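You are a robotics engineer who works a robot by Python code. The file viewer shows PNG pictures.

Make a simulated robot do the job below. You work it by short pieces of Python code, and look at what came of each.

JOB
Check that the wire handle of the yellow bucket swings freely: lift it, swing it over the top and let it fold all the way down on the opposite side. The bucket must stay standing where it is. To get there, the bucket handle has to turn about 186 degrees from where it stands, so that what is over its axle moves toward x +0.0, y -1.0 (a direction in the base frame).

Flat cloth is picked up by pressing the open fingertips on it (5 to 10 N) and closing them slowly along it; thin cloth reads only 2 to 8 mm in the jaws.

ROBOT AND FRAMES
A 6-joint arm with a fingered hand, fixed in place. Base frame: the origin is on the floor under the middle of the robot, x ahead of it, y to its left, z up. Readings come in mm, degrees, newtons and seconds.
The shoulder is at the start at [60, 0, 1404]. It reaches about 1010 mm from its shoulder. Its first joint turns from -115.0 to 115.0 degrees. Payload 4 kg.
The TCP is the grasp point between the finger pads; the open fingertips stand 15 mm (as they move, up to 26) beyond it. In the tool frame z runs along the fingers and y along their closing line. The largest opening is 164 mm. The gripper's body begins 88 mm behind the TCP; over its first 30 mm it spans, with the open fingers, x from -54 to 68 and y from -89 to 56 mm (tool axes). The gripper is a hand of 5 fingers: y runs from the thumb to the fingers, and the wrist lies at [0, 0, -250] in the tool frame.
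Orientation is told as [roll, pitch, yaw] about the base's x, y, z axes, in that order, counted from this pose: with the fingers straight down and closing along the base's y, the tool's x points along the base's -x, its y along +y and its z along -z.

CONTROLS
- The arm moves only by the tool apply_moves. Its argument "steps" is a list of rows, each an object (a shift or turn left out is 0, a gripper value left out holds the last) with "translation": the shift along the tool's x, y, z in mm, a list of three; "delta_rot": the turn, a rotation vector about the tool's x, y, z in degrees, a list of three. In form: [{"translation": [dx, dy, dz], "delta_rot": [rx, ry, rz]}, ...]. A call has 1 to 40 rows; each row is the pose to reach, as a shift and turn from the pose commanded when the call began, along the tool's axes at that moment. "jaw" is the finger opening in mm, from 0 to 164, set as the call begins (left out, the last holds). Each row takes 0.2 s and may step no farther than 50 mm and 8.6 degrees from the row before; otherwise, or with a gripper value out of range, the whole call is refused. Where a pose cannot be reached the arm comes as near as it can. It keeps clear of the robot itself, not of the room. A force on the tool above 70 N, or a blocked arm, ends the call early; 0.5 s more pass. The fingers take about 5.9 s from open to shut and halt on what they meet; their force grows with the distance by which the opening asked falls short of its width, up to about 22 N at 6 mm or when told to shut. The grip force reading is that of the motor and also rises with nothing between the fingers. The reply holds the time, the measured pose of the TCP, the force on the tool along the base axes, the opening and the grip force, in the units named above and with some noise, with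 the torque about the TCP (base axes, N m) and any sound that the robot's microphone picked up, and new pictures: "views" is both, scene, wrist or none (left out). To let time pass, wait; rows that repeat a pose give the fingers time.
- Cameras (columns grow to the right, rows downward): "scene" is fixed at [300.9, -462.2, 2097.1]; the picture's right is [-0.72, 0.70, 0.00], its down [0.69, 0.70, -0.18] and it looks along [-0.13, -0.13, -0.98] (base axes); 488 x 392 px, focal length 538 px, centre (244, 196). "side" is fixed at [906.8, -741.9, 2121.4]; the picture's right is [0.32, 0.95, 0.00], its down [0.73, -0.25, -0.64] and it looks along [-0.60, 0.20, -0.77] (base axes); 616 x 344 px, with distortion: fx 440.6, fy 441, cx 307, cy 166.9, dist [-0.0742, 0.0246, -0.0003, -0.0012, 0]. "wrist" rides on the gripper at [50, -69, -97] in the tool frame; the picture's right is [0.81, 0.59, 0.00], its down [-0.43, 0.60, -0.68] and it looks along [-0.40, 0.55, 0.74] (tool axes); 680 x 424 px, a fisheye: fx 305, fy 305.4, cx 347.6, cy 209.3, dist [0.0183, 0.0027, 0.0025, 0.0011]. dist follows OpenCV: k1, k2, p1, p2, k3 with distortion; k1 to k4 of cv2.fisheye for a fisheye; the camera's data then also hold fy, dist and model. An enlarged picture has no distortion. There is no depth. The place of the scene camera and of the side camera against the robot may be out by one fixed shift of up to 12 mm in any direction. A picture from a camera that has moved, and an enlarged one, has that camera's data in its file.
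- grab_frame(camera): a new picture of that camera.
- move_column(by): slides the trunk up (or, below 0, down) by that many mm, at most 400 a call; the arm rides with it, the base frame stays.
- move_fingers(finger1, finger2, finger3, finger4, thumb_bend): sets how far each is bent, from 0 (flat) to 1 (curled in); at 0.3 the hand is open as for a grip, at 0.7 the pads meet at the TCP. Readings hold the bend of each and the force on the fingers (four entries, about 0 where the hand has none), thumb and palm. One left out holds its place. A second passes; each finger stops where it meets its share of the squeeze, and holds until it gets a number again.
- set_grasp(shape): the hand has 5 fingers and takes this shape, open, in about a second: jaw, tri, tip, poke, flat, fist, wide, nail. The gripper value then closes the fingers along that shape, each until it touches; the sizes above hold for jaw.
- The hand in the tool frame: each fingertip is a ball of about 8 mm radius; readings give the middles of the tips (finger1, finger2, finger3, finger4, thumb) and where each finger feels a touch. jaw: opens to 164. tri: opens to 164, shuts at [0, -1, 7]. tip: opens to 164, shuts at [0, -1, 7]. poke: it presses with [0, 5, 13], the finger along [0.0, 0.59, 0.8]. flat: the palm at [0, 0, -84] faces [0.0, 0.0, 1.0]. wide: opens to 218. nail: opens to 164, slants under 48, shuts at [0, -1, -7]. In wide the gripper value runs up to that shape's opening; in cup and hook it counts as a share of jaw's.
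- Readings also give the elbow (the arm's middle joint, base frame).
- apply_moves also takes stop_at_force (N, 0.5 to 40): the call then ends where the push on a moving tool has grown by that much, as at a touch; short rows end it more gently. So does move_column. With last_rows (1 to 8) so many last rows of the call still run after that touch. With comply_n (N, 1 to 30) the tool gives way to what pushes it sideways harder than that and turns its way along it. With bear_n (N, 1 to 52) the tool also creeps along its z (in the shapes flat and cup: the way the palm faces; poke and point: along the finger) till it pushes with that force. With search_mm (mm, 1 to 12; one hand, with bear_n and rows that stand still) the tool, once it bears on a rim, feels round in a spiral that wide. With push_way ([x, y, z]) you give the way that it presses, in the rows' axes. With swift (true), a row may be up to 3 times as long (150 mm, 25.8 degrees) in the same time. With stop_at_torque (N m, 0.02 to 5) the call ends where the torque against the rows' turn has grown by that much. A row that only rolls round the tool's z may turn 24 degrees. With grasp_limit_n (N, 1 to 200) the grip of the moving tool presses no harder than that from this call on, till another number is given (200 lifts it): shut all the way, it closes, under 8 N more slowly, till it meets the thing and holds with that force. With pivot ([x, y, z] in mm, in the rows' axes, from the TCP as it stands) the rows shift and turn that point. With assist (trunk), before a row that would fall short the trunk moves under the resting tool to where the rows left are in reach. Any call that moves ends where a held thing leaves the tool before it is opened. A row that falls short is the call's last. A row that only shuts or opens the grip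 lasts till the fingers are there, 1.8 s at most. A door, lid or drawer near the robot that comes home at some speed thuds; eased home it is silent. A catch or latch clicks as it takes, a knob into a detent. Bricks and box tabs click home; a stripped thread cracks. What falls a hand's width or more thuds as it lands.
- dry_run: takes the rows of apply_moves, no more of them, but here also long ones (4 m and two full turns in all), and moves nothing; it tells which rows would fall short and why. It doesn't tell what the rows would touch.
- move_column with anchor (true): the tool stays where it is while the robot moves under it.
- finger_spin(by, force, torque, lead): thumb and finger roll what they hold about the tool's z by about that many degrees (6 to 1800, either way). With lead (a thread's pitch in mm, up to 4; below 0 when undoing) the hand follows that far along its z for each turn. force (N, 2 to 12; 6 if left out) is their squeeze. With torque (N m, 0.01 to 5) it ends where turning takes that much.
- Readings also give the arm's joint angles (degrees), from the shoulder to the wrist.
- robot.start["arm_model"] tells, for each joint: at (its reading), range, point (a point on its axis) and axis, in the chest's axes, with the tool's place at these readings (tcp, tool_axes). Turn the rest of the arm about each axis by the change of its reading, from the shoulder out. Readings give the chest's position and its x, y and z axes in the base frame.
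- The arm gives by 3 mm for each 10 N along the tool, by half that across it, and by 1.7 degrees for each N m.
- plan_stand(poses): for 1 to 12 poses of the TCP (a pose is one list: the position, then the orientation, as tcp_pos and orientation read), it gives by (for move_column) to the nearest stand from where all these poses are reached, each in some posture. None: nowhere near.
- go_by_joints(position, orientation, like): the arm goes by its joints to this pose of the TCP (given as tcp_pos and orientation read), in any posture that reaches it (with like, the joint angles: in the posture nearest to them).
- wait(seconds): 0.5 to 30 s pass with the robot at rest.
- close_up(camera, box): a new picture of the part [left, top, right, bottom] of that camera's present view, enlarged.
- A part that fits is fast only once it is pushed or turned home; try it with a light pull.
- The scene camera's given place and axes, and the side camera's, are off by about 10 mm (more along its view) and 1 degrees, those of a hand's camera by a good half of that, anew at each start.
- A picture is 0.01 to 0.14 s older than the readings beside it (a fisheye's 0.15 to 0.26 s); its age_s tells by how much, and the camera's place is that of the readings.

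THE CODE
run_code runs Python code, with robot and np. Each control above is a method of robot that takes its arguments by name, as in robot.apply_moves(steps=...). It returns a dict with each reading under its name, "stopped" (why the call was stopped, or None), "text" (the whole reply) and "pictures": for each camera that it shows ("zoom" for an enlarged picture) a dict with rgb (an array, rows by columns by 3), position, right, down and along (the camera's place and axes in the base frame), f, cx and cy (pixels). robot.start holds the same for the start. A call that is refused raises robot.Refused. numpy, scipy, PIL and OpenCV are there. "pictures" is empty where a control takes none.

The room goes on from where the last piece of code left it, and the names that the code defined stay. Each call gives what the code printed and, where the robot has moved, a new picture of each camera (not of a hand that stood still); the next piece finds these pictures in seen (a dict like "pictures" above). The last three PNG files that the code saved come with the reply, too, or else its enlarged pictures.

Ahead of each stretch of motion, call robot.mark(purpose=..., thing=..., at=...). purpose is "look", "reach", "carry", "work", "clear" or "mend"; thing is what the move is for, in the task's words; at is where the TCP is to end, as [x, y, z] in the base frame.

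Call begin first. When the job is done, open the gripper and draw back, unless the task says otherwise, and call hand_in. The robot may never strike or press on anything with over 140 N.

Request:
begin()

```text
The code runs in /workdir/runs/start0.
time: 0.0
tcp_pos: [-94.5, -512.6, 1368.6]
orientation: [0.1, 0.0, -0.1]
contact_force: [0.7, -0.3, 0.2]
wrist_torque: [-0.01, -0.02, -0.03]
finger_gap: 164.0
grip_force: 0.1
shape: jaw
bend: [0.3, 0.3, 0.3, 0.3, 0.3]
finger forces: [0.0, 0.0, 0.1, 0.0, 0.0, 0.1]
fingertips: [[85.1, -28.3, 7.5], [53.2, 73.3, 6.4], [-53.0, 72.8, 7.0], [-83.8, -28.7, 7.9], [-0.1, -90.1, 6.2]]
joint angles: [106.6, 17.4, 0.0, 93.6, 0.0, 69.0, 163.4]
elbow: [18.6, -137.7, 1728.4]
trunk travel left (down, up): [-932.0, 58.0]
chest position: [-1.3, -1.0, 1403.6]
chest axes: [[1.0, -0.0004, 0.0008], [0.0004, 1.0, 0.0009], [-0.0008, -0.0009, 1.0]]
at 0 s; pictures: scene, wrist, side
```

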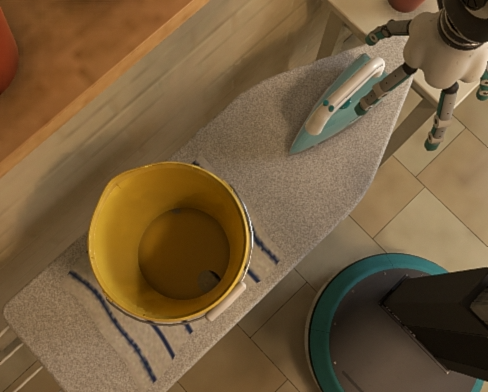

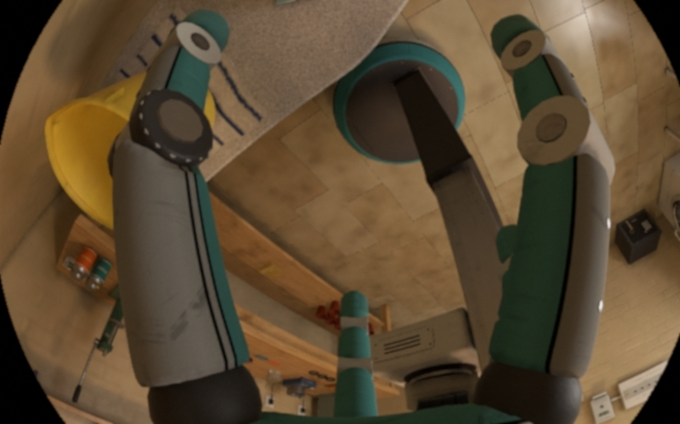

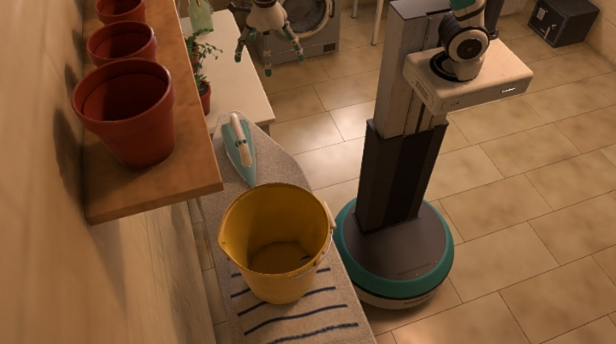

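```python
import pprint
print({k:(v if k not in('pictures','text') else None) for k,v in robot.start.items()})
for k,p in robot.start['pictures'].items():
    print(k,{a:b for a,b in p.items() if a!='rgb'})
z1=robot.close_up(camera='scene',box=[70,140,290,350])
z2=robot.close_up(camera='side',box=[205,165,355,315])
for z in (z1,z2):
    print({a:b for a,b in z['pictures']['zoom'].items() if a!='rgb'}, z['pictures']['zoom']['rgb'].shape)
```

```text
{'stopped': None, 'text': None, 'time': 0.0, 'tcp_pos': [-94.5, -512.6, 1368.6], 'orientation': [0.1, 0.0, -0.1], 'contact_force': [0.7, -0.3, 0.2], 'wrist_torque': [-0.01, -0.02, -0.03], 'finger_gap': 164.0, 'grip_force': 0.1, 'shape': 'jaw', 'bend': [0.3, 0.3, 0.3, 0.3, 0.3], 'finger forces': [0.0, 0.0, 0.1, 0.0, 0.0, 0.1], 'fingertips': [[85.1, -28.3, 7.5], [53.2, 73.3, 6.4], [-53.0, 72.8, 7.0], [-83.8, -28.7, 7.9], [-0.1, -90.1, 6.2]], 'joint angles': [106.6, 17.4, 0.0, 93.6, 0.0, 69.0, 163.4], 'elbow': [18.6, -137.7, 1728.4], 'trunk travel left (down, up)': [-932.0, 58.0], 'chest position': [-1.3, -1.0, 1403.6], 'chest axes': [[1.0, -0.0004, 0.0008], [0.0004, 1.0, 0.0009], [-0.0008, -0.0009, 1.0]], 'pictures': None, 'arm_model': {'at': [106.63, 17.4, 0.0, 93.61, -0.01, 68.99, 163.39], 'range': [[-112.0, 112.0], [-18.0, 155.0], [0.0, 0.0], [2.0, 147.0], [-164.0, 164.0], [-81.0, 81.0], [-172.0, 172.0]], 'point': [[61.1, 1.2, -99.7], [61.2, 1.2, 0.3], [52.2, -29.0, 101.3], [20.6, -135.2, 325.4], [-17.9, -264.3, 315.5], [-91.5, -510.2, 217.3], [-91.5, -510.3, 147.3]], 'axis': [[-0.0008, -0.0009, -1.0], [0.9582, -0.2862, -0.0006], [0.0, 0.0, 0.0], [0.9582, -0.2862, -0.0006], [-0.2675, -0.8948, -0.3574], [0.9582, -0.2862, -0.0007], [-0.001, -0.0008, -1.0]], 'slides': [False, False, False, False, False, False, False], 'tcp': [-91.7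, -510.4, -32.7], 'tool_axes': [[-1.0, 0.0004, 0.001], [0.0004, 1.0, -0.0008], [-0.001, -0.0008, -1.0]]}}
scene {'position': array([ 300.9, -462.2, 2097.1]), 'right': array([-0.7169,  0.6972,  0.    ]), 'down': array([ 0.6855,  0.7049, -0.182 ]), 'along': array([-0.1269, -0.1305, -0.9833]), 'f': 538.5, 'cx': 244.0, 'cy': 196.0, 'age_s': 0.071}
wrist {'position': array([-145.1, -582.5, 1466.7]), 'right': array([-8.080e-01,  5.892e-01, -3.000e-04]), 'down': array([0.4327, 0.5937, 0.6784]), 'along': array([ 0.3999,  0.5479, -0.7347]), 'f': 305.0, 'cx': 347.6, 'cy': 209.3, 'fy': 305.4, 'dist': array([0.0183, 0.0027, 0.0025, 0.0011]), 'model': 'fisheye', 'age_s': 0.234}
side {'position': array([ 906.8, -741.9, 2121.4]), 'right': array([0.319 , 0.9478, 0.    ]), 'down': array([ 0.7301, -0.2457, -0.6376]), 'along': array([-0.6043,  0.2034, -0.7704]), 'f': 440.6, 'cx': 307.0, 'cy': 166.9, 'fy': 441.0, 'dist': array([-0.0742,  0.0246, -0.0003, -0.0012,  0.    ]), 'model': 'radial', 'age_s': 0.083}
{'position': array([ 300.9, -462.2, 2097.1]), 'right': array([-0.7169,  0.6972,  0.    ]), 'down': array([ 0.6855,  0.7049, -0.182 ]), 'along': array([-0.1269, -0.1305, -0.9833]), 'f': 1005.2, 'cx': 363.5, 'cy': 104.5, 'age_s': 0.071} (392, 488, 3)
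{'position': array([ 906.8, -741.9, 2121.4]), 'right': array([0.319 , 0.9478, 0.    ]), 'down': array([ 0.7301, -0.2457, -0.6376]), 'along': array([-0.6043,  0.2034, -0.7704]), 'f': 1007.2, 'cx': 370.3, 'cy': 4.2, 'age_s': 0.083} (346, 616, 3)
at 0 s; pictures: 002_zoom.png, 003_zoom.png
```

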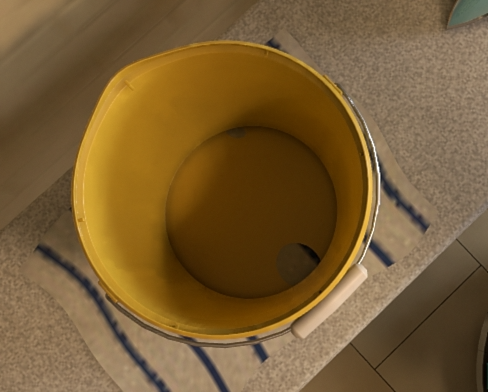

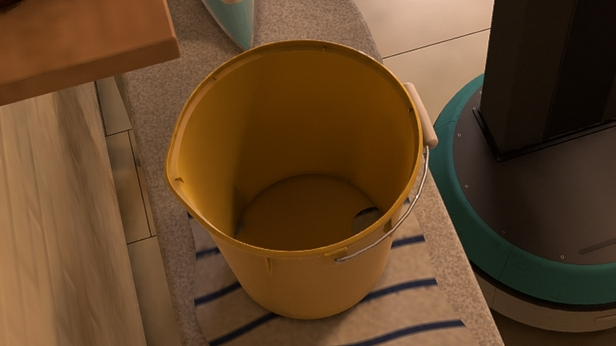

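```python
from PIL import Image
import cv2
def zoom(cam,box,name=None,scale=2):
    z=robot.close_up(camera=cam,box=box)['pictures']['zoom']
    if name:
        im=Image.fromarray(z['rgb']); im=im.resize((im.width*scale,im.height*scale),Image.LANCZOS); im.save(name)
    return z
za=zoom('scene',[180,240,280,330],'a.png')
zb=zoom('side',[280,190,360,290],'b.png')
zc=zoom('scene',[75,150,275,340],'c.png')
for z in (za,zb,zc): print(z['f'],z['cx'],z['cy'],z['rgb'].shape)
```

```text
2345.5 305.0 -191.6 (392, 488, 3)
1513.9 262.7 -79.4 (346, 616, 3)
1111.0 386.4 94.9 (392, 488, 3)
at 0 s; pictures: a.png, b.png, c.png
```

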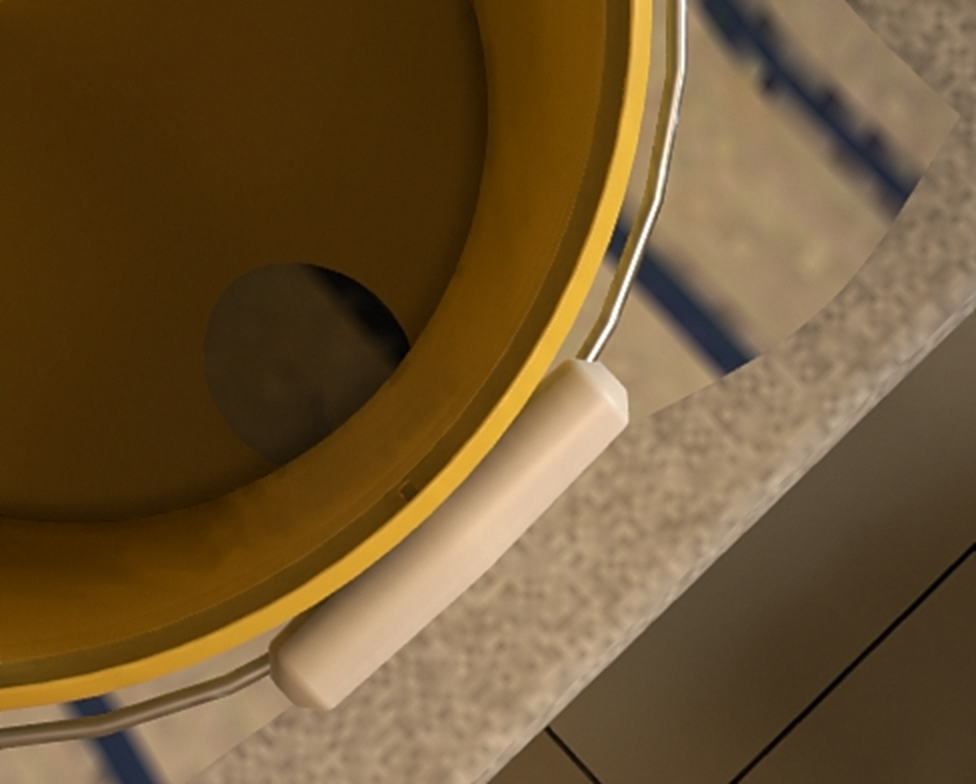

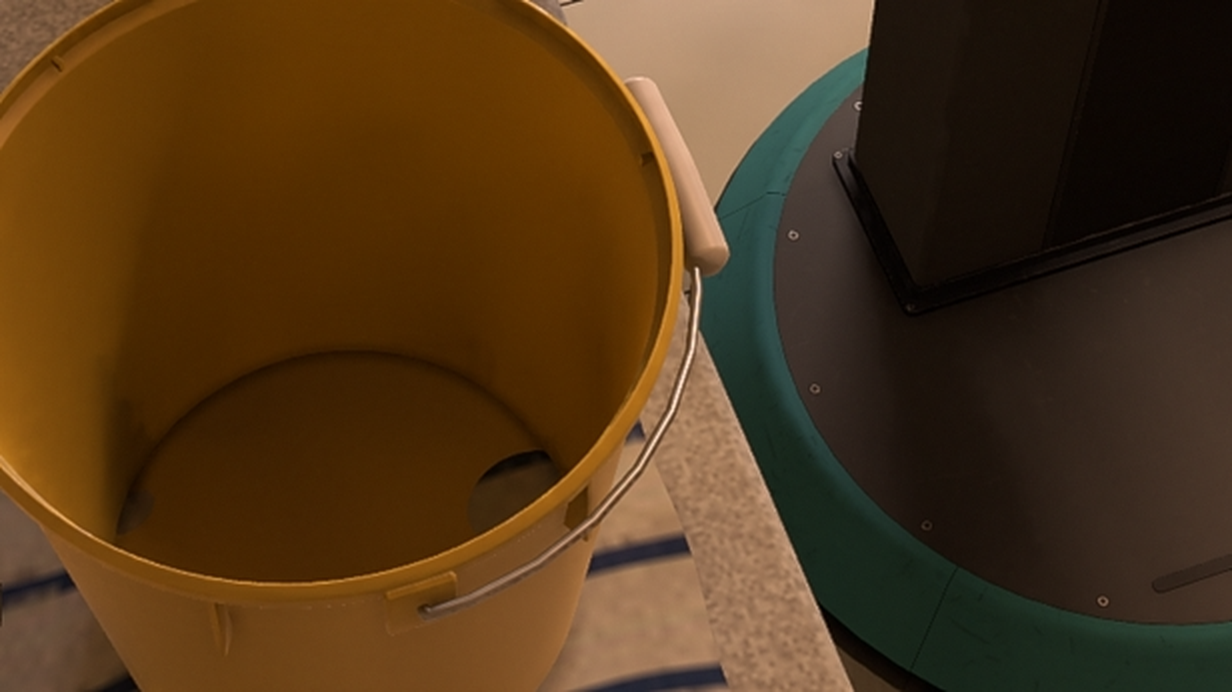

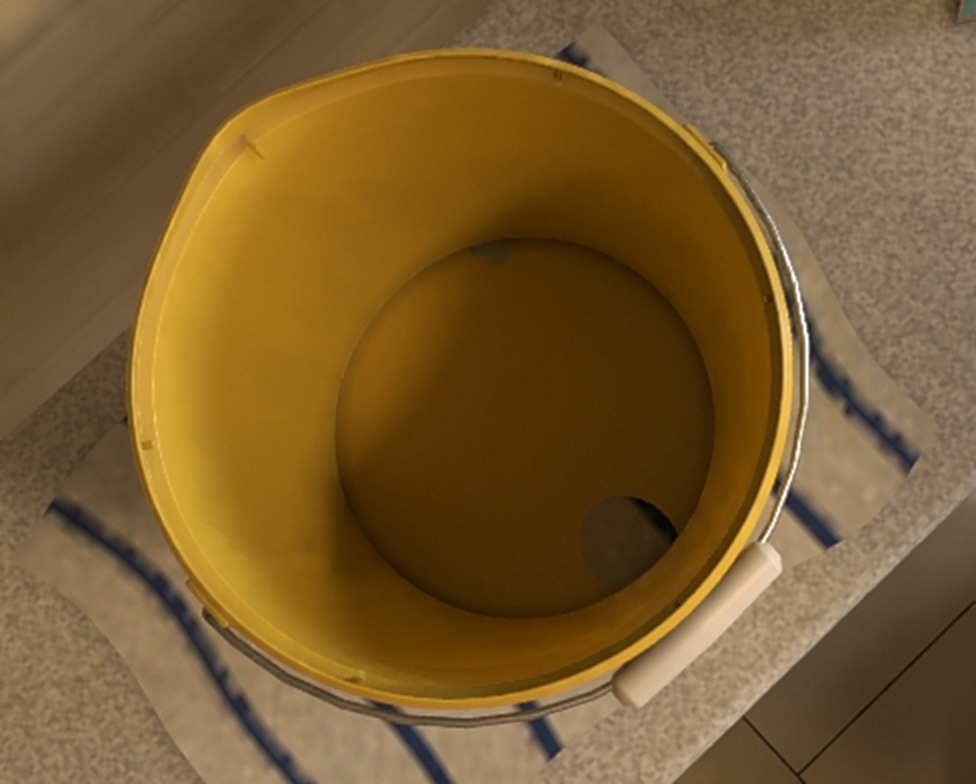

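```python
def ray(p,u,v):
    if p.get('model')=='fisheye':
        K=np.array([[p['f'],0,p['cx']],[0,p['fy'],p['cy']],[0,0,1]])
        x,y=cv2.fisheye.undistortPoints(np.array([[[u,v]]],float),K,np.array(p['dist']))[0,0]
    elif p.get('model')=='radial':
        K=np.array([[p['f'],0,p['cx']],[0,p['fy'],p['cy']],[0,0,1]])
        x,y=cv2.undistortPoints(np.array([[[u,v]]],float),K,np.array(p['dist']))[0,0]
    else:
        x=(u-p['cx'])/p['f']; y=(v-p['cy'])/p['f']
    d=np.array(p['along'])+x*np.array(p['right'])+y*np.array(p['down'])
    return np.array(p['position'],float), d/np.linalg.norm(d)
def proj(p,P):
    P=np.atleast_2d(P)-np.array(p['position'])
    c=np.stack([P@np.array(p['right']),P@np.array(p['down']),P@np.array(p['along'])],1)
    if p.get('model')=='fisheye':
        r=np.hypot(c[:,0],c[:,1]); th=np.arctan2(r,c[:,2]); k=p['dist']
        td=th*(1+k[0]*th**2+k[1]*th**4+k[2]*th**6+k[3]*th**8)
        return np.stack([p['cx']+p['f']*td*c[:,0]/r,p['cy']+p['fy']*td*c[:,1]/r],1)
    if p.get('model')=='radial':
        K=np.array([[p['f'],0,p['cx']],[0,p['fy'],p['cy']],[0,0,1]])
        return cv2.projectPoints(c,np.zeros(3),np.zeros(3),K,np.array(p['dist']))[0][:,0]
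    return np.stack([p['cx']+p['f']*c[:,0]/c[:,2],p['cy']+p['f']*c[:,1]/c[:,2]],1)
def tri(*rays):
    A=np.zeros((3,3));b=np.zeros(3)
    for o,d in rays:
        M=np.eye(3)-np.outer(d,d);A+=M;b+=M@o
    P=np.linalg.solve(A,b)
    return P,[round(float(np.linalg.norm(np.cross(P-o,d))),1) for o,d in rays]
def atz(r,z):
    o,d=r; return o+d*(z-o[2])/d[2]
np.set_printoptions(precision=1,suppress=True)
print('gripA',tri(ray(za,603/2,385/2),ray(zb,638/2,85/2)))
print('gripB',tri(ray(za,292/2,680/2),ray(zb,707/2,262/2)))
print('wireB',tri(ray(za,270/2,668/2),ray(zb,697/2,270/2)))
print('pivB',tri(ray(zc,208/2,612/2),ray(zb,425/2,611/2)))
print('notch',tri(ray(zc,768/2,298/2),ray(zb,647/2,158/2)))
print('notch',tri(ray(zc,558/2,75/2),ray(zb,57/2,63/2)))
zd=zoom('side',[205,170,345,310],'d.png')
ze=zoom('scene',[195,160,255,220],'e.png')
zf=zoom('scene',[80,270,140,330],'f.png')
```

```text
gripA (array([ 286.3, -481.8, 1162.5]), [5.2, 5.2])
gripB (array([ 368.9, -484. , 1162. ]), [5.9, 5.9])
wireB (array([ 370.5, -488.6, 1161.2]), [5.8, 5.8])
pivB (array([ 468.9, -625.5, 1165.6]), [4.6, 4.6])
notch (array([ 237.7, -517.4, 1089. ]), [53.0, 53.0])
notch (array([ 209.6, -691.5, 1167.5]), [5.9, 5.9])
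at 0 s; pictures: d.png, e.png, f.png
```

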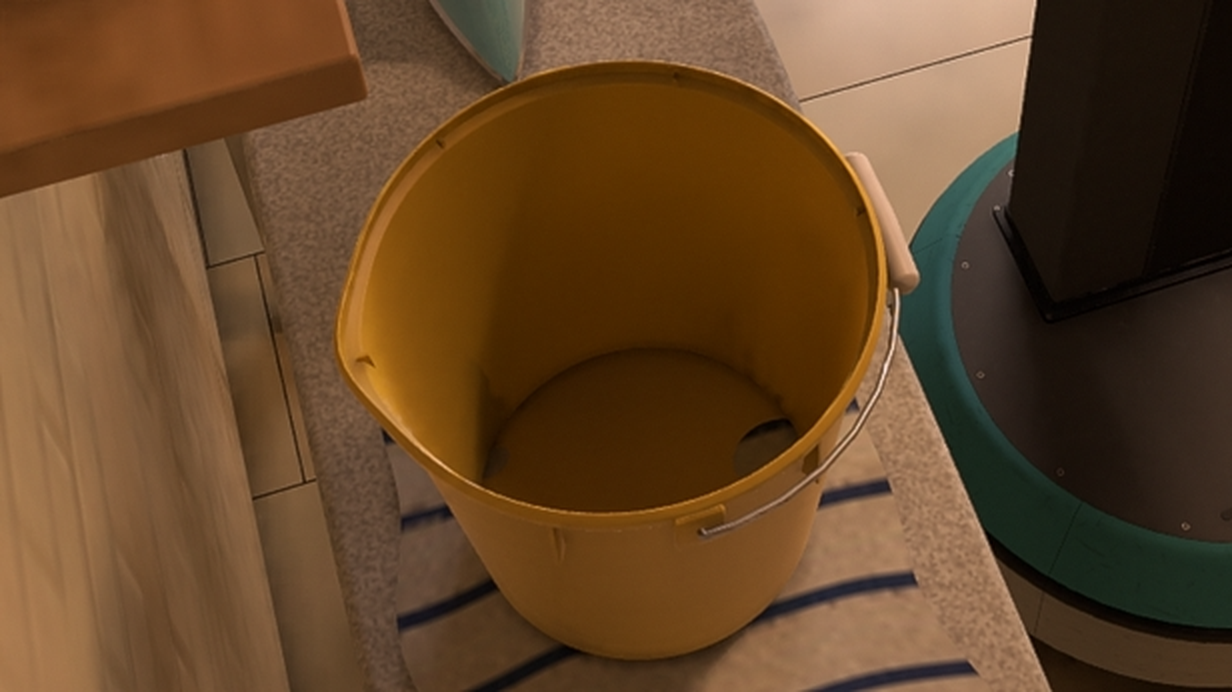

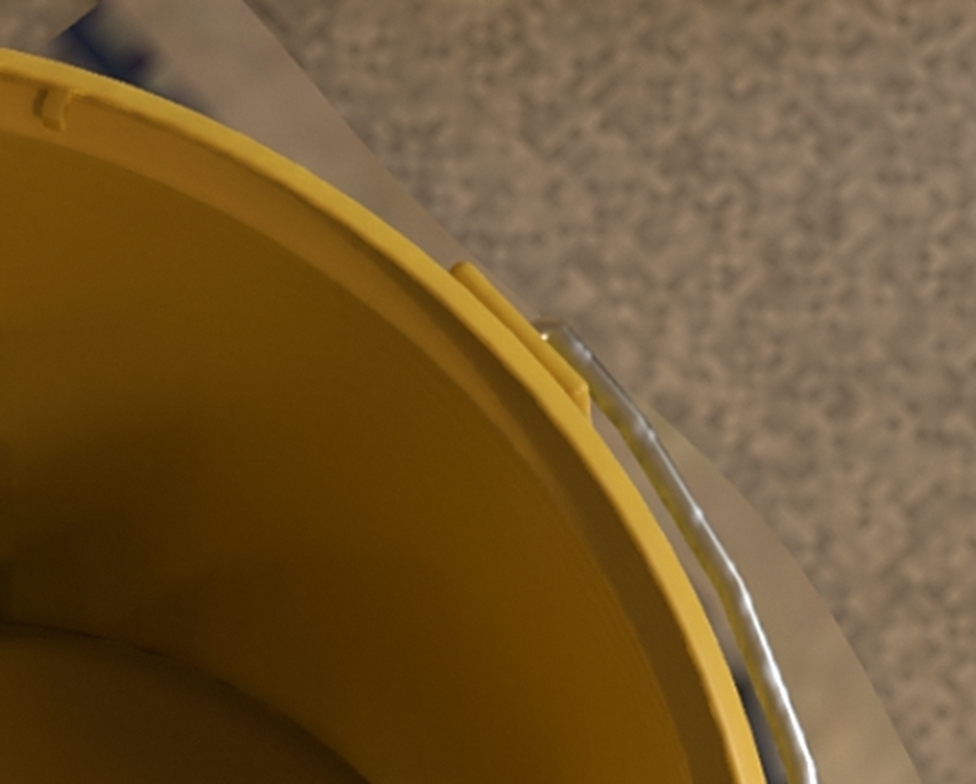

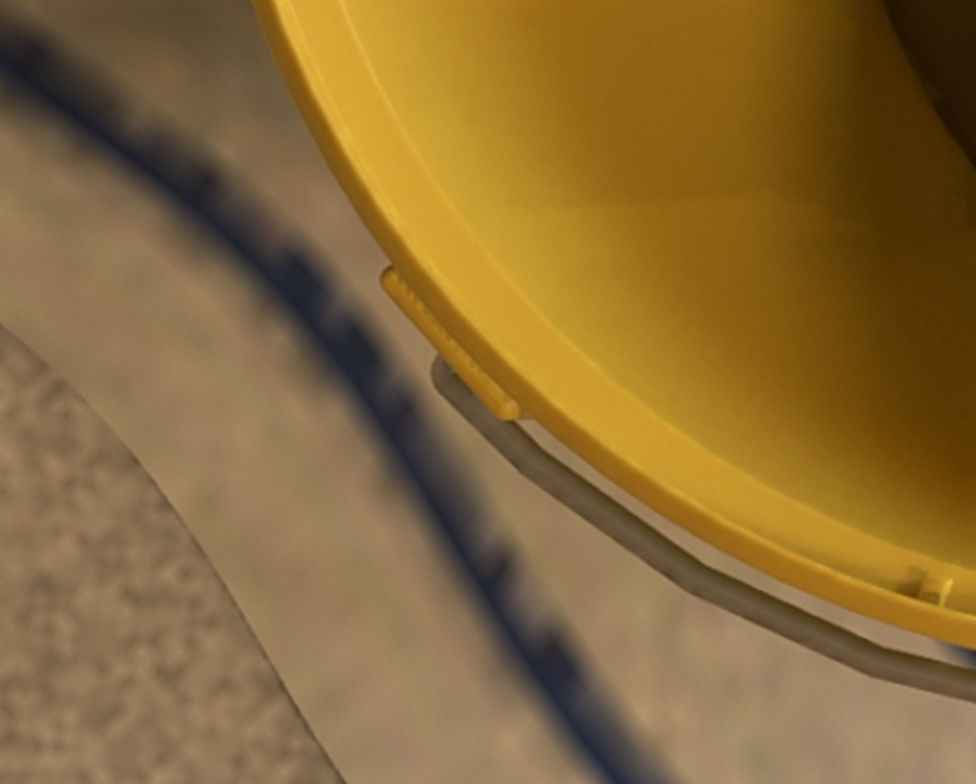

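```python
pB=tri(ray(zf,443/2,372/2),ray(zb,425/2,611/2));print('pivB',pB)
print('pivA',atz(ray(ze,555/2,333/2),pB[0][2]))
print('notch2',tri(ray(zc,768/2,298/2),ray(zd,679/2,76/2)))
print('notch3',tri(ray(za,407/2,492/2),ray(zd,861/2,211/2)))
print('spout',tri(ray(zc,248/2,143/2),ray(zd,362/2,360/2)))
print('lugtop',tri(ray(zf,387/2,275/2),ray(zb,388/2,597/2)),tri(ray(zf,510/2,412/2),ray(zb,455/2,576/2)))
zg=zoom('scene',[340,0,488,160],'g.png')
zh=zoom('side',[215,0,325,90],'h.png')
zi=zoom('side',[0,0,330,344],'i.png')
```

```text
pivB (array([ 469.5, -625.7, 1167. ]), [4.6, 4.6])
pivA [ 185.3 -616.2 1167. ]
notch2 (array([ 213.3, -557.9, 1176.3]), [5.5, 5.5])
notch3 (array([ 327.7, -493.5, 1176.1]), [5.3, 5.3])
spout (array([ 325.9, -760.5, 1166.6]), [3.9, 3.9])
lugtop (array([ 465. , -637.7, 1176.8]), [4.0, 4.0]) (array([ 465. , -613.9, 1176.9]), [4.2, 4.2])
at 0 s; pictures: g.png, h.png, i.png
```

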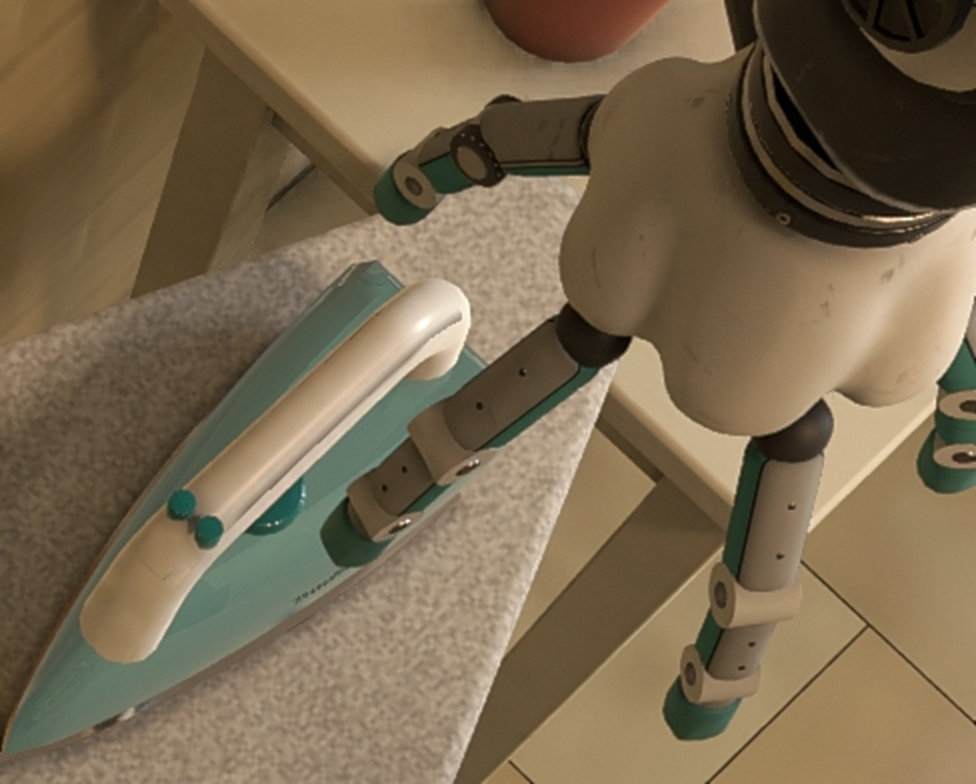

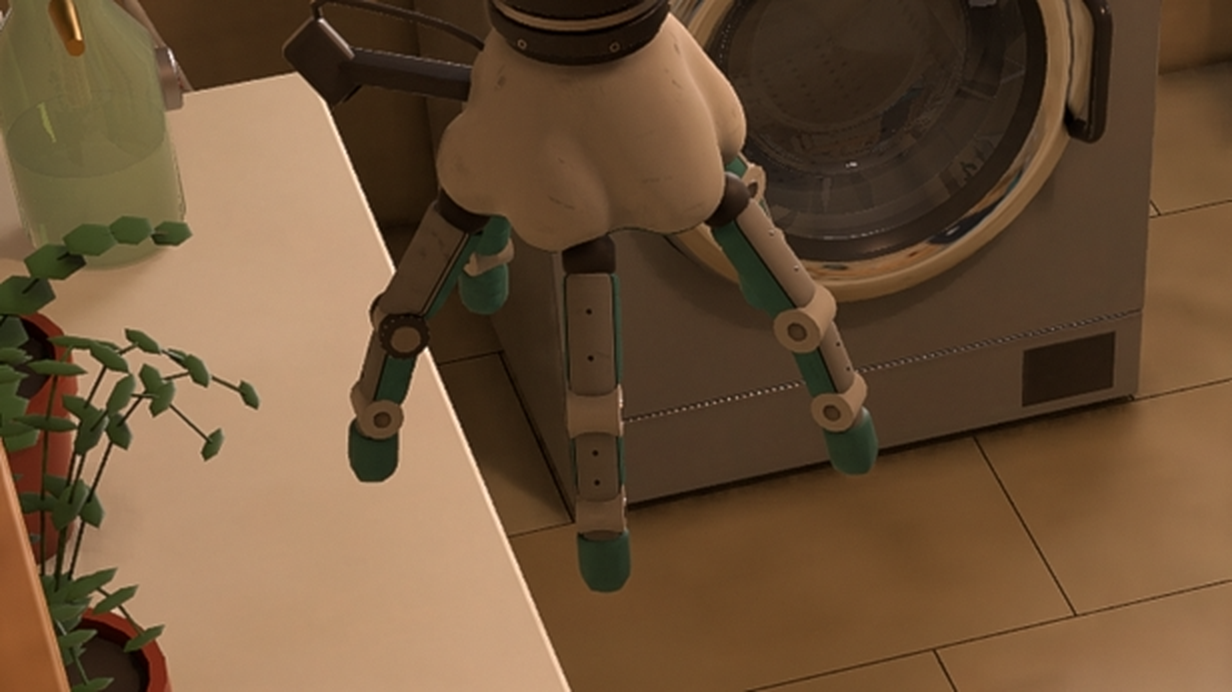

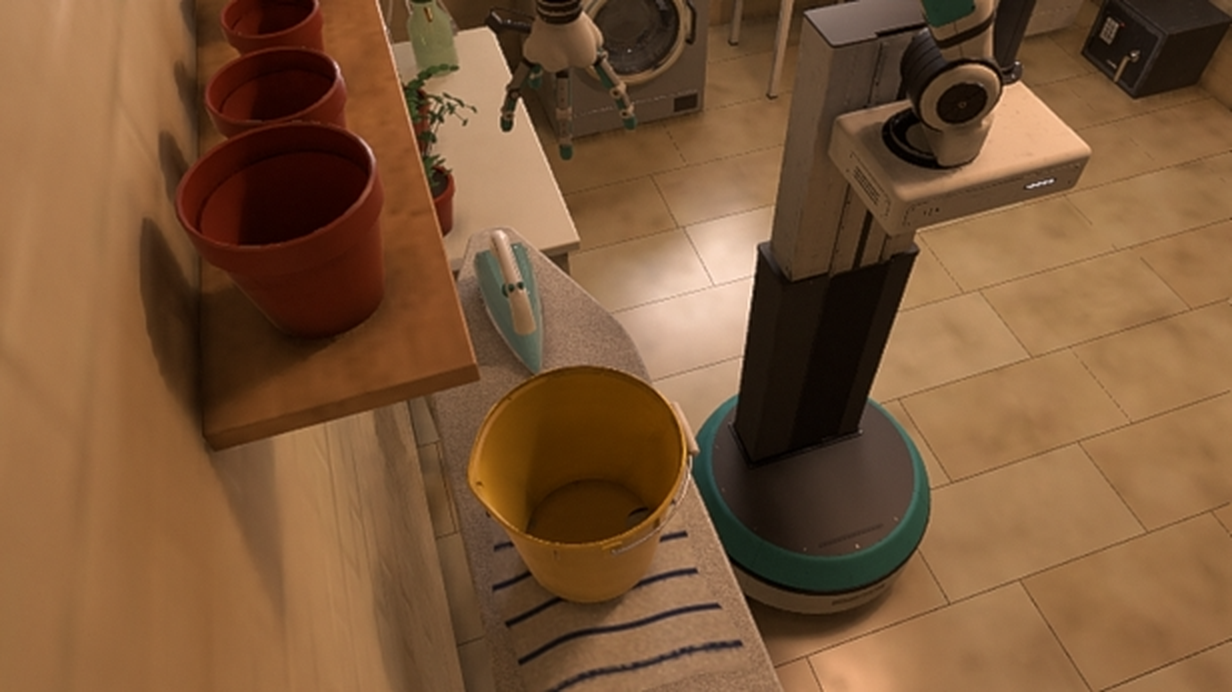

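```python
from scipy.spatial.transform import Rotation as Ro
R0=np.diag([-1.,1,-1])
def Rof(o): return Ro.from_euler('xyz',o,degrees=True).as_matrix()@R0
def oof(R): return Ro.from_matrix(R@R0.T).as_euler('xyz',degrees=True)
s=robot.start
tips=np.array(s['tcp_pos'])+np.array(s['fingertips'])@Rof(s['orientation']).T
print(tips)
print(proj(zg,tips)*2);print(proj(zh,tips)*2)
obs={4:((402,199),(373,460)),3:((350,540),(604,568)),2:((697,712),(853,452))}
for k,(a,b) in obs.items():
    P,e=tri(ray(zg,a[0]/2,a[1]/2),ray(zh,b[0]/2,b[1]/2)); print(k,P,e,P-tips[k])
zj=zoom('scene',[0,0,240,200],'j.png')
```

```text
[[-179.6 -540.7 1361.1]
 [-147.6 -439.2 1362.3]
 [ -41.4 -439.9 1361.7]
 [ -10.8 -541.4 1360.6]
 [ -94.6 -602.7 1362.2]]
[[742.1 127.9]
 [927.5 425.2]
 [682.  666.5]
 [353.7 498.7]
 [399.3 172. ]]
[[494.3 347. ]
 [770.  341.1]
 [853.8 505.1]
 [609.1 615.1]
 [386.6 506.5]]
4 [ -79.7 -599.3 1388.8] [8.7, 8.7] [14.9  3.4 26.6]
3 [   8.1 -537.9 1392.1] [8.3, 8.3] [18.8  3.5 31.5]
2 [ -22.7 -437.  1395.8] [8.6, 8.6] [18.6  2.9 34.1]
at 0 s; pictures: j.png
```

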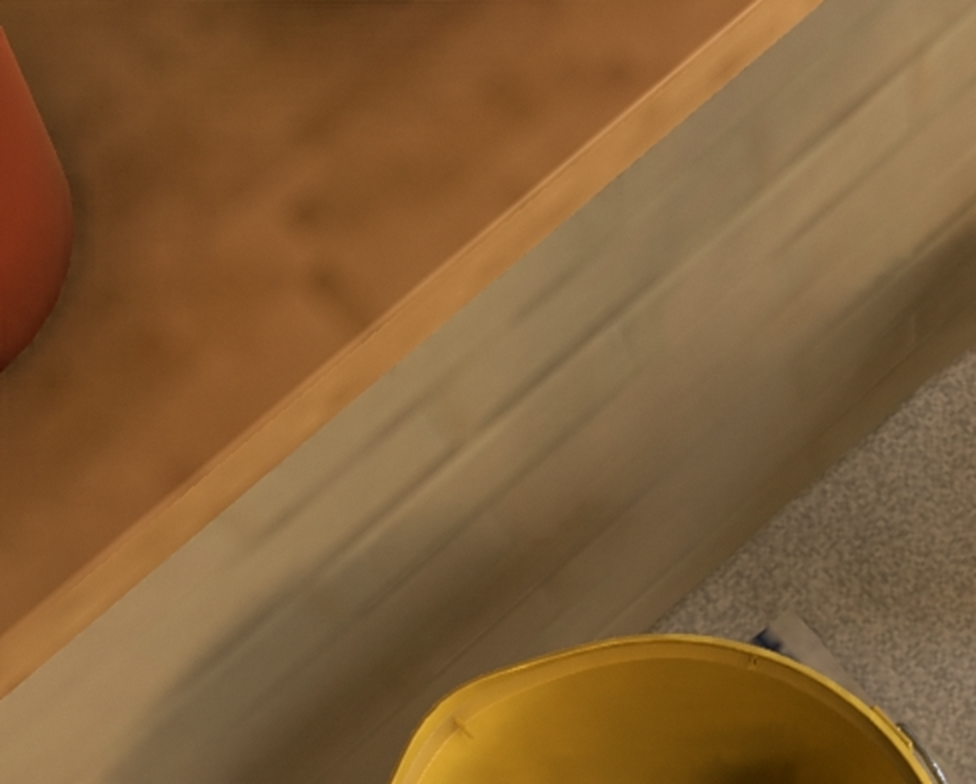

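```python
def plane(p,a,b):
    o,d1=ray(p,*a);_,d2=ray(p,*b);n=np.cross(d1,d2);n/=np.linalg.norm(n);return o,n
def hit(r,pl):
    o,d=r;q,n=pl;return o+d*((q-o)@n)/(d@n)
pl_top=plane(zj,(0,632/2),(755/2,0)); pl_bot=plane(zj,(0,698/2),(824/2,0))
c1=hit(ray(zi,474/2,363/2),pl_top); c2=hit(ray(zi,479/2,380/2),pl_bot); c3=hit(ray(zi,378/2,0),pl_top)
print(c1,c2,c3)
print('wall',atz(ray(zi,205/2,432/2),c1[2]))
print('iron tip',tri(ray(zg,5/2,752/2),ray(zd,512/2,84/2)))
print(robot.start['pictures']['wrist']['rgb'].shape)
zw=zoom('wrist',[30,40,230,240],'w.png'); print({a:b for a,b in zw.items() if a!='rgb'})
```

```text
[ 451.4 -734.9 1561.6] [ 448.  -734.2 1533.4] [-210.5 -733.1 1534. ]
wall [ 451.7 -946.7 1561.6]
iron tip (array([   7.3, -621.2,  935.4]), [7.6, 7.6])
(424, 680, 3)
{'position': array([-145.1, -582.5, 1466.7]), 'right': array([-0.8,  0.6, -0. ]), 'down': array([0.4, 0.6, 0.7]), 'along': array([ 0.4,  0.5, -0.7]), 'f': 295.5, 'cx': 633.7, 'cy': 633.7, 'age_s': 0.234}
at 0 s; pictures: w.png
```

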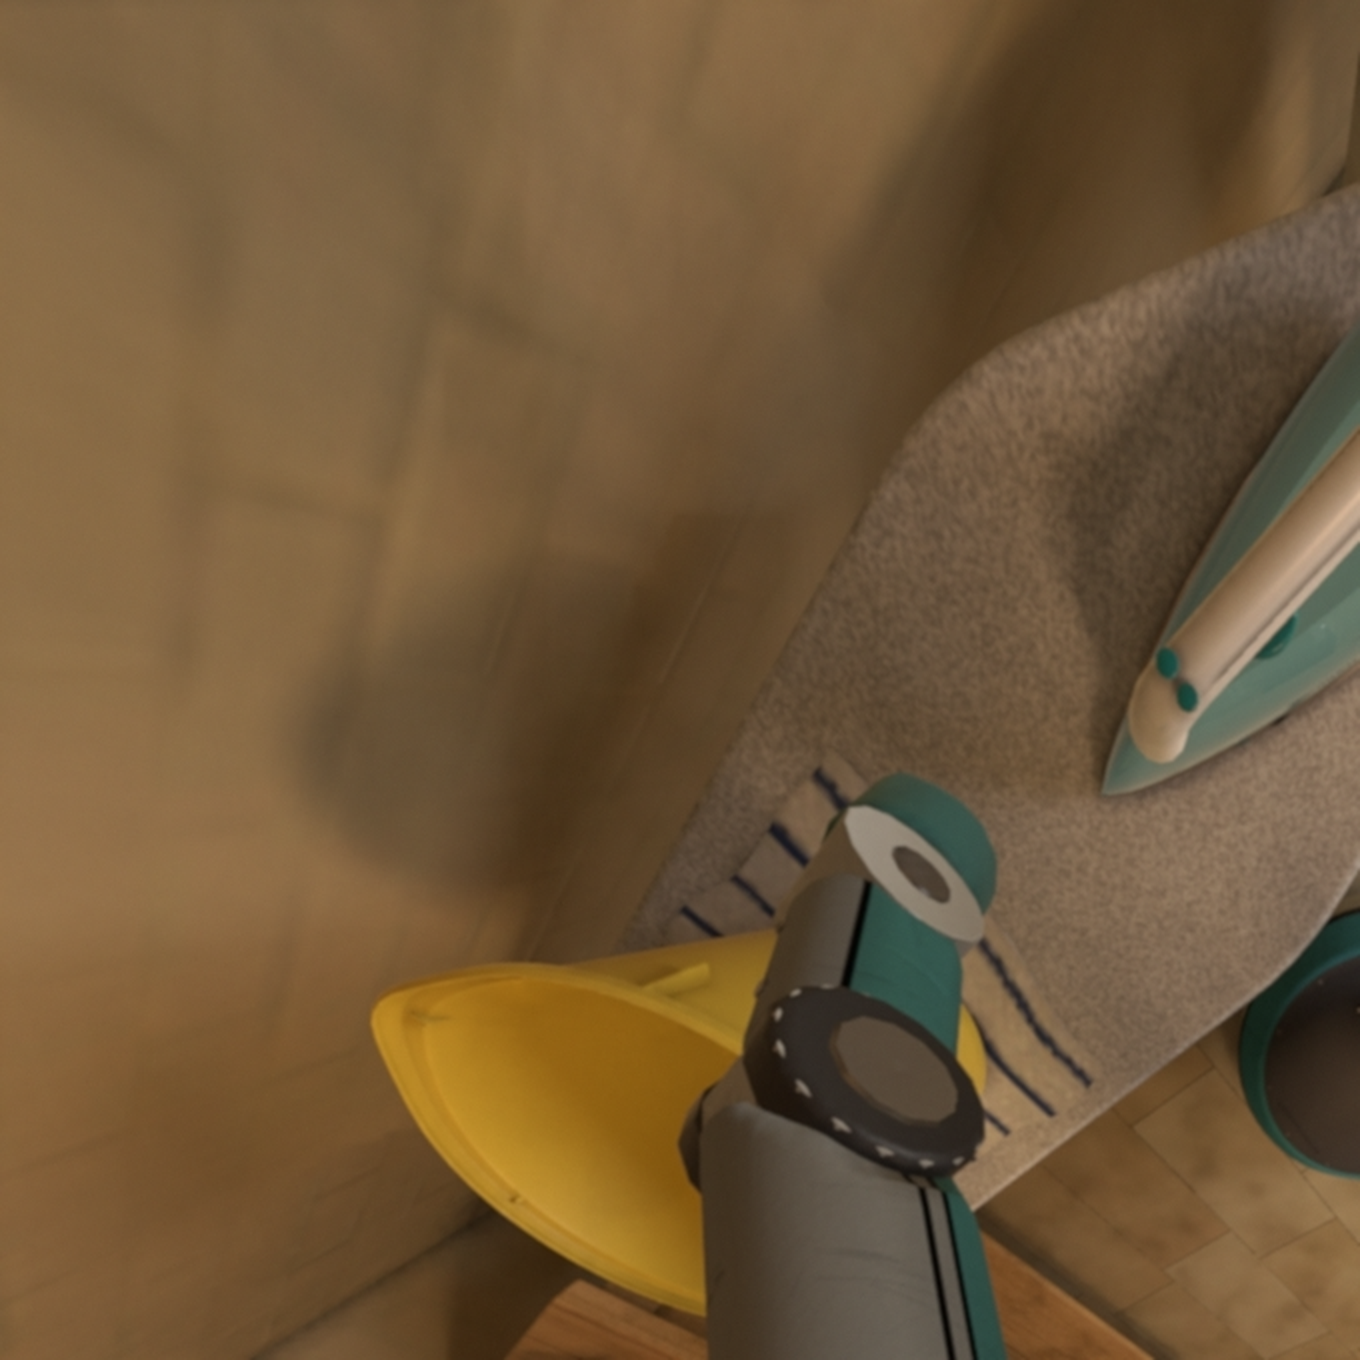

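```python
from scipy.optimize import least_squares
am=s['arm_model']
def fk(q,chest=np.array(s['chest position'])):
    pts=[np.array(p,float) for p in am['point']]; ax=[np.array(a,float) for a in am['axis']]
    R=np.eye(3); t=np.zeros(3); out=[]
    for i in range(7):
        out.append(R@pts[i]+t)
        if np.linalg.norm(ax[i])==0: continue
        Ri=Ro.from_rotvec(ax[i]/np.linalg.norm(ax[i])*np.radians(q[i]-am['at'][i])).as_matrix()
        t=R@(pts[i]-Ri@pts[i])+t; R=R@Ri
    C=np.array(s['chest axes']).T
    return C@(R@np.array(am['tcp'])+t)+chest, C@R@np.array(am['tool_axes']).T, [C@o+chest for o in out]
def ik(P,R,q0,dz=0):
    ch=np.array(s['chest position'])+[0,0,dz]
    def f(x):
        q=np.insert(x,2,0); p,r,_=fk(q,ch)
        return np.r_[p-P,200*Ro.from_matrix(r@R.T).as_rotvec()]
    r=least_squares(f,np.delete(np.array(q0,float),2))
    q=np.insert(r.x,2,0); return q,r.cost,fk(q,ch)[2]
print(fk(s['joint angles'])[0])
C0=np.array([318,-620,1140.]);Rh=138
for dz in (0,-100,-200,-300):
    print('dz',dz); q=s['joint angles']
    for th,ph in [(170,78),(150,72),(120,72),(90,72),(60,65),(30,50),(10,35),(-3,30),(-3,20)]:
        P=C0+Rh*np.array([0,np.cos(np.radians(th)),np.sin(np.radians(th))])
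        q,c,o=ik(P,Rof([ph-90,0,0]),q,dz); print(th,ph,q,round(c,2),o[3],o[5])
    q,c,o=ik(np.array([318,-430,1140.]),Rof([-60,0,0]),q,dz); print('pre',q,c)
```

```text
[ -92.9 -511.4 1370.4]
dz 0
170 78 [ 69.8  72.9   0.   31.3  -4.5  64.5 201.7] 0.0 [ 179.9 -327.2 1470.3] [ 317.9 -704.  1408.5]
150 72 [ 68.7  58.1   0.   53.1  -8.2  52.2 205.3] 0.0 [ 176.1 -298.2 1557. ] [ 317.9 -662.3 1446.8]
120 72 [ 67.1  45.4   0.   68.3  -9.   50.  207.7] 0.0 [ 168.1 -256.3 1624. ] [ 317.9 -611.8 1497.3]
90 72 [ 64.6  33.7   0.   85.1 -10.7  45.4 211.9] 0.0 [ 157.8 -205.8 1675.9] [ 317.9 -542.8 1515.8]
60 65 [ 59.9  23.6   0.  105.6 -24.2  31.1 228.7] 0.0 [ 148.7 -153.1 1711.5] [ 318.  -445.4 1486.1]
30 50 [ 52.8  22.4   0.  123.9 -90.2  22.8 300.4] 0.0 [ 162.9 -135.5 1715.3] [ 318.  -339.9 1400.6]
10 35 [  47.3   32.3    0.   130.1 -125.8   43.2  342.7] 0.0 [ 210.3 -162.7 1681.1] [ 318.1 -279.4 1307.4]
-3 30 [  45.8   40.3    0.   129.1 -130.7   52.7  350.7] 0.0 [ 239.4 -184.8 1647.9] [ 318.1 -265.7 1257.8]
-3 20 [  43.8   46.7    0.   128.3 -132.3   66.6  356. ] 0.0 [ 264.5 -196.  1617.6] [ 318.1 -247.3 1218.3]
pre [  39.6   37.3    0.   135.3 -126.    55.5  353.1] 1.2060944031222816e-25
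dz -100
170 78 [ 69.9  69.7   0.   23.2  -4.2  75.9 200.7] 0.0 [ 178.4 -323.1 1389.9] [ 317.9 -704.  1408.5]
150 72 [ 68.7  53.4   0.   47.2  -7.2  62.7 203.7] 0.0 [ 171.2 -285.4 1482.8] [ 317.9 -662.3 1446.8]
120 72 [ 67.1  41.    0.   61.2  -7.9  61.4 205.6] 0.0 [ 161.3 -240.2 1544.6] [ 317.9 -611.8 1497.3]
90 72 [ 64.6  28.6   0.   78.2  -9.1  57.2 209.3] 0.0 [ 147.  -183.1 1595.1] [ 317.9 -542.8 1515.8]
60 65 [ 59.9  16.2   0.  100.3 -18.1  42.9 221.1] 0.0 [ 128.  -117.4 1631.8] [ 317.9 -445.4 1486.1]
30 50 [ 52.8  10.4   0.  122.  -60.3  26.6 267.6] 0.0 [ 121.5  -80.9 1643.9] [ 318.  -339.9 1400.6]
10 35 [  47.3   16.2    0.   132.3 -111.    36.5  323.5] 0.0 [ 152.2  -99.8 1631.7] [ 318.1 -279.4 1307.4]
-3 30 [  45.8   23.1    0.   133.5 -121.6   45.1  337. ] 0.0 [ 181.2 -124.7 1613.2] [ 318.1 -265.7 1257.9]
-3 20 [  43.8   28.8    0.   134.5 -127.7   59.   346. ] 0.0 [ 207.2 -141.1 1594.3] [ 318.1 -247.3 1218.4]
pre [  39.6   18.5    0.   139.7 -116.2   48.   337.4] 1.3759488260656696e-22
dz -200
170 78 [ 69.8  68.4   0.   11.8  -4.1  86.2 199.8] 52.65 [ 177.7 -321.2 1297.6] [ 312.5 -689.  1404.7]
150 72 [ 68.7  74.6   0.   -6.5  -6.5  95.  199.8] 0.0 [ 187.1 -326.4 1260. ] [ 317.9 -662.3 1446.8]
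120 72 [ 67.1  78.5   0.  -23.1  -7.2 107.8 199.6] 0.0 [ 197.2 -325.5 1235.9] [ 317.9 -611.8 1497.3]
90 72 [ 64.6  85.5   0.  -42.6  -8.9 120.5 199.8] 0.0 [ 212.1 -320.2 1193.1] [ 317.9 -542.8 1515.8]
60 65 [ 59.9  97.8   0.  -67.4 -15.3 126.7 198.4] 0.0 [ 232.4 -297.7 1117.7] [ 317.9 -445.4 1486.1]
30 50 [ 52.8 115.9   0.  -92.2 -26.6 119.7 196.2] 0.0 [ 241.4 -239.  1014.7] [ 317.9 -339.8 1400.5]
10 35 [  47.3  133.9    0.  -106.2  -34.8  103.2  198.9] 0.0 [ 214.  -166.8  931.3] [ 317.9 -279.3 1307.4]
-3 30 [  45.8  143.     0.  -109.7  -37.2   94.4  202.6] 0.0 [ 186.  -129.7  898.7] [ 317.9 -265.7 1257.8]
-3 20 [  43.8  150.9    0.  -112.6  -43.2   82.3  206.8] 0.0 [159.3 -95.2 876.9] [ 317.9 -247.3 1218.3]
pre [  39.6  144.8    0.  -115.5  -42.6   99.6  202.4] 3.137323422828468e-25
dz -300
170 78 [ 69.8  61.3   0.   11.8  -4.2  88.8 199.3] 464.11 [ 172.9 -307.9 1239.1] [ 302.2 -660.4 1393.7]
150 72 [ 68.7  57.8   0.   11.8  -6.5  89.5 199.9] 158.53 [ 175.9 -297.3 1258.9] [ 308.6 -637.6 1436.3]
120 72 [ 67.1  52.9   0.   11.8  -7.   97.  200.8] 24.2 [ 178.5 -280.8 1285.4] [ 314.1 -602.3 1493. ]
90 72 [ 64.6  31.3   0.   45.4  -7.6  87.  204.7] 0.0 [ 153.  -195.6 1384.9] [ 317.9 -542.8 1515.8]
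60 65 [ 59.9  12.    0.   77.1 -13.1  69.4 212.4] 0.0 [ 115.7  -96.2 1440.9] [ 317.9 -445.4 1486.1]
30 50 [ 52.8  -2.3   0.  105.9 -31.9  47.3 233.1] 0.0 [  75.   -19.6 1458. ] [ 318.  -339.9 1400.6]
10 35 [ 47.3  -5.7   0.  123.1 -67.3  37.  270.2] 0.0 [  62.4   -2.5 1458.8] [ 318.  -279.4 1307.5]
-3 30 [ 45.8  -3.5   0.  128.6 -85.1  37.2 289.7] 0.0 [  72.1  -12.3 1458.4] [ 318.  -265.7 1257.9]
-3 20 [  43.8   -1.5    0.   133.1 -104.6   44.5  309.6] 0.0 [  81.2  -20.2 1457.6] [ 318.1 -247.3 1218.4]
pre [ 39.6  -9.9   0.  133.8 -80.9  42.5 288.8] 6.905305922479984e-26
at 0 s; pictures: none, as the robot has not moved
```

```python
w0=s['pictures']['wrist']
OBS=[] # (camera, picture, point name or known xyz, u, v, sigma in px of that picture)
def ob(cam,p,name,u,v,sg=2,sc=2): OBS.append((cam,p,name,u/sc,v/sc,sg/sc))
for k,(a,b) in obs.items():
    ob('scene',zg,tips[k],*a,8); ob('side',zh,tips[k],*b,8)
ob('scene',za,'gA',603,385,8);ob('side',zb,'gA',638,87,8)
ob('scene',za,'gB',292,680,8);ob('side',zb,'gB',707,262,5)
ob('scene',zf,'pB',443,372,6);ob('side',zb,'pB',425,611,3)
ob('scene',zc,'n1',558,75);ob('side',zd,'n1',441,143)
ob('scene',zc,'n2',768,298);ob('side',zd,'n2',679,76)
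ob('scene',za,'n3',407,492,4);ob('side',zd,'n3',861,211)
ob('scene',zc,'sp',248,143,3);ob('side',zd,'sp',362,360,3);ob('wrist',zw,'sp',420,1017,4)
ob('scene',zc,'n4',147,445);ob('wrist',zw,'n4',514,1199,3)
ob('scene',zg,'it',5,752,4);ob('side',zd,'it',512,86,4);ob('wrist',zw,'it',1104,795,2)
ob('scene',zg,'b1',181,502,3);ob('wrist',zw,'b1',1167,662,2);ob('side',zi,'b1',510,289,2)
ob('scene',zg,'b2',208,528,3);ob('wrist',zw,'b2',1186,695,2);ob('side',zi,'b2',520,287,2)
def corr(p,x):
    M=np.array([p['right'],p['down'],p['along']]).T
    M2=M@Ro.from_rotvec(np.radians(x[3:6])).as_matrix()
    q=dict(p);q['position']=np.array(p['position'])+M@x[:3];q['right'],q['down'],q['along']=M2.T
    return q
CI={'scene':0,'side':1,'wrist':2}
def bundle(verbose=False):
    names=sorted({o[2] for o in OBS if isinstance(o[2],str)})
    P0=[tri(*[ray(o[1],o[3],o[4]) for o in OBS if isinstance(o[2],str) and o[2]==n])[0] for n in names]
    sg=np.array([9,9,12,.7,.7,.7]*2+[3,3,4,.4,.4,.4])
    def f(x):
        r=[x[:18]/sg]
        for cam,p,n,u,v,e in OBS:
            P=x[18+3*names.index(n):][:3] if isinstance(n,str) else n
            r.append((proj(corr(p,x[6*CI[cam]:][:6]),P)[0]-[u,v])/e)
        return np.concatenate(r)
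    r=least_squares(f,np.r_[np.zeros(18),np.ravel(P0)])
    sd=np.sqrt(np.diag(np.linalg.inv(r.jac.T@r.jac)))
    print('cost',r.cost); print(r.x[:18].reshape(3,6))
    PT={n:r.x[18+3*i:][:3] for i,n in enumerate(names)}
    for i,n in enumerate(names): print(n,PT[n],sd[18+3*i:][:3])
    if verbose:
        for o,e in zip(OBS,r.fun[18:].reshape(-1,2)):
            if np.abs(e).max()>1.5: print('res',o[0],o[2],e)
    return {c:r.x[6*i:][:6] for c,i in CI.items()},PT
CAL,PT=bundle(True)
Ppre=np.array([315,-410,1190.]);Opre=[-55,0,0]
qp,c,_=ik(Ppre,Rof(Opre),[45,35,0,130,-125,45,-15]);print(qp,c)
for t in np.linspace(0,1,11):
    p,R,o=fk(np.array(s['joint angles'])*(1-t)+qp*t)
    T=p+np.array([[113,-37,-12],[53,73,7],[-53,73,7],[-113,-37,-12],[0,-90,7]])@R.T
    d=np.hypot(np.maximum(np.hypot(T[:,0]-318,T[:,1]+620)-150,0),np.maximum(T[:,2]-1160,0))
    print(round(t,1),p,R[:,2],d.min().round())
```

```text
cost 5.6845278939456945
[[ 0.3 -8.3 15.9  0.2  0.3 -0.5]
 [-1.3  4.   4.8 -0.6  0.   0.3]
 [-0.6 -0.1 -2.3  0.1 -0.2 -0.1]]
b1 [-114.7 -637.5 1010. ] [3.5 2.5 7. ]
b2 [-114.6 -621.5 1010.2] [3.4 2.4 6.9]
gA [ 273.2 -483.6 1116.6] [3.4 3.  7.8]
gB [ 358.5 -485.2 1117.3] [3.7 3.2 6.5]
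it [ -16.2 -628.2  877.9] [3.6 3.  7.9]
n1 [ 196.5 -698.8 1129.2] [2.9 2.6 5. ]
n2 [ 199.  -562.1 1135.1] [2.8 2.3 4.9]
n3 [ 316.2 -495.3 1132.7] [3.3 2.7 5.2]
n4 [ 433.6 -700.6 1128.8] [4.2 3.6 6. ]
pB [ 462.4 -631.1 1125.2] [4.1 3.4 5.8]
sp [ 315.4 -769.7 1128.2] [3.5 3.3 4.9]
[  38.8   23.8    0.   140.1 -117.7   46.1  -17.5] 6.964044069283506e-24
0.0 [ -92.9 -511.4 1370.4] [-0.  0. -1.] 272.0
0.1 [ -74.3 -499.2 1337.9] [-0.2  0.1 -1. ] 235.0
0.2 [ -56.7 -492.6 1314.5] [-0.4  0.1 -0.9] 203.0
0.3 [ -36.2 -492.6 1298.2] [-0.5  0.  -0.9] 183.0
0.4 [  -8.9 -497.8 1286.4] [-0.6 -0.1 -0.8] 125.0
0.5 [  27.9 -505.1 1276.4] [-0.7 -0.3 -0.7] 87.0
0.6 [  75.2 -509.7 1265.8] [-0.7 -0.4 -0.6] 82.0
0.7 [ 131.9 -506.5 1252.7] [-0.6 -0.6 -0.6] 33.0
0.8 [ 194.5 -490.7 1235.9] [-0.4 -0.7 -0.5] 25.0
0.9 [ 257.7 -458.9 1214.8] [-0.2 -0.8 -0.5] 18.0
1.0 [ 315. -410. 1190.] [-0.  -0.8 -0.6] 100.0
at 0 s; pictures: none, as the robot has not moved
```

```python
Ppre=np.array([315,-390,1195.]);Opre=[-55,0,0]
qp,c,_=ik(Ppre,Rof(Opre),[45,35,0,130,-125,45,-15]);print(qp,c)
dm=[]
for t in np.linspace(0,1,41):
    p,R,o=fk(np.array(s['joint angles'])*(1-t)+qp*t)
    T=p+np.array([[113,-37,-12],[53,73,7],[-53,73,7],[-113,-37,-12],[0,-90,7],[65,-90,-97]])@R.T
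    dm.append(np.hypot(np.maximum(np.hypot(T[:,0]-317,T[:,1]+626)-150,0),np.maximum(T[:,2]-1145,0)).min())
print(min(dm))
def show(r):
    for k in ('stopped','time','tcp_pos','orientation','contact_force','wrist_torque','finger_gap','grip_force','bend','finger forces','fingertips','joint angles','chest position'): print(k,r.get(k))
if min(dm)>40:
    robot.mark(purpose='reach',thing='wire handle of the yellow bucket',at=Ppre.tolist())
    r=robot.set_grasp(shape='tri'); print(r['fingertips'],r['bend'])
    r=robot.go_by_joints(position=Ppre.tolist(),orientation=Opre,like=qp.tolist()); show(r)
```

```text
[  36.    21.9    0.   142.3 -114.9   46.9  -17.6] 6.84477792362886e-22
39.48503894978166
at 0 s; pictures: none, as the robot has not moved
```

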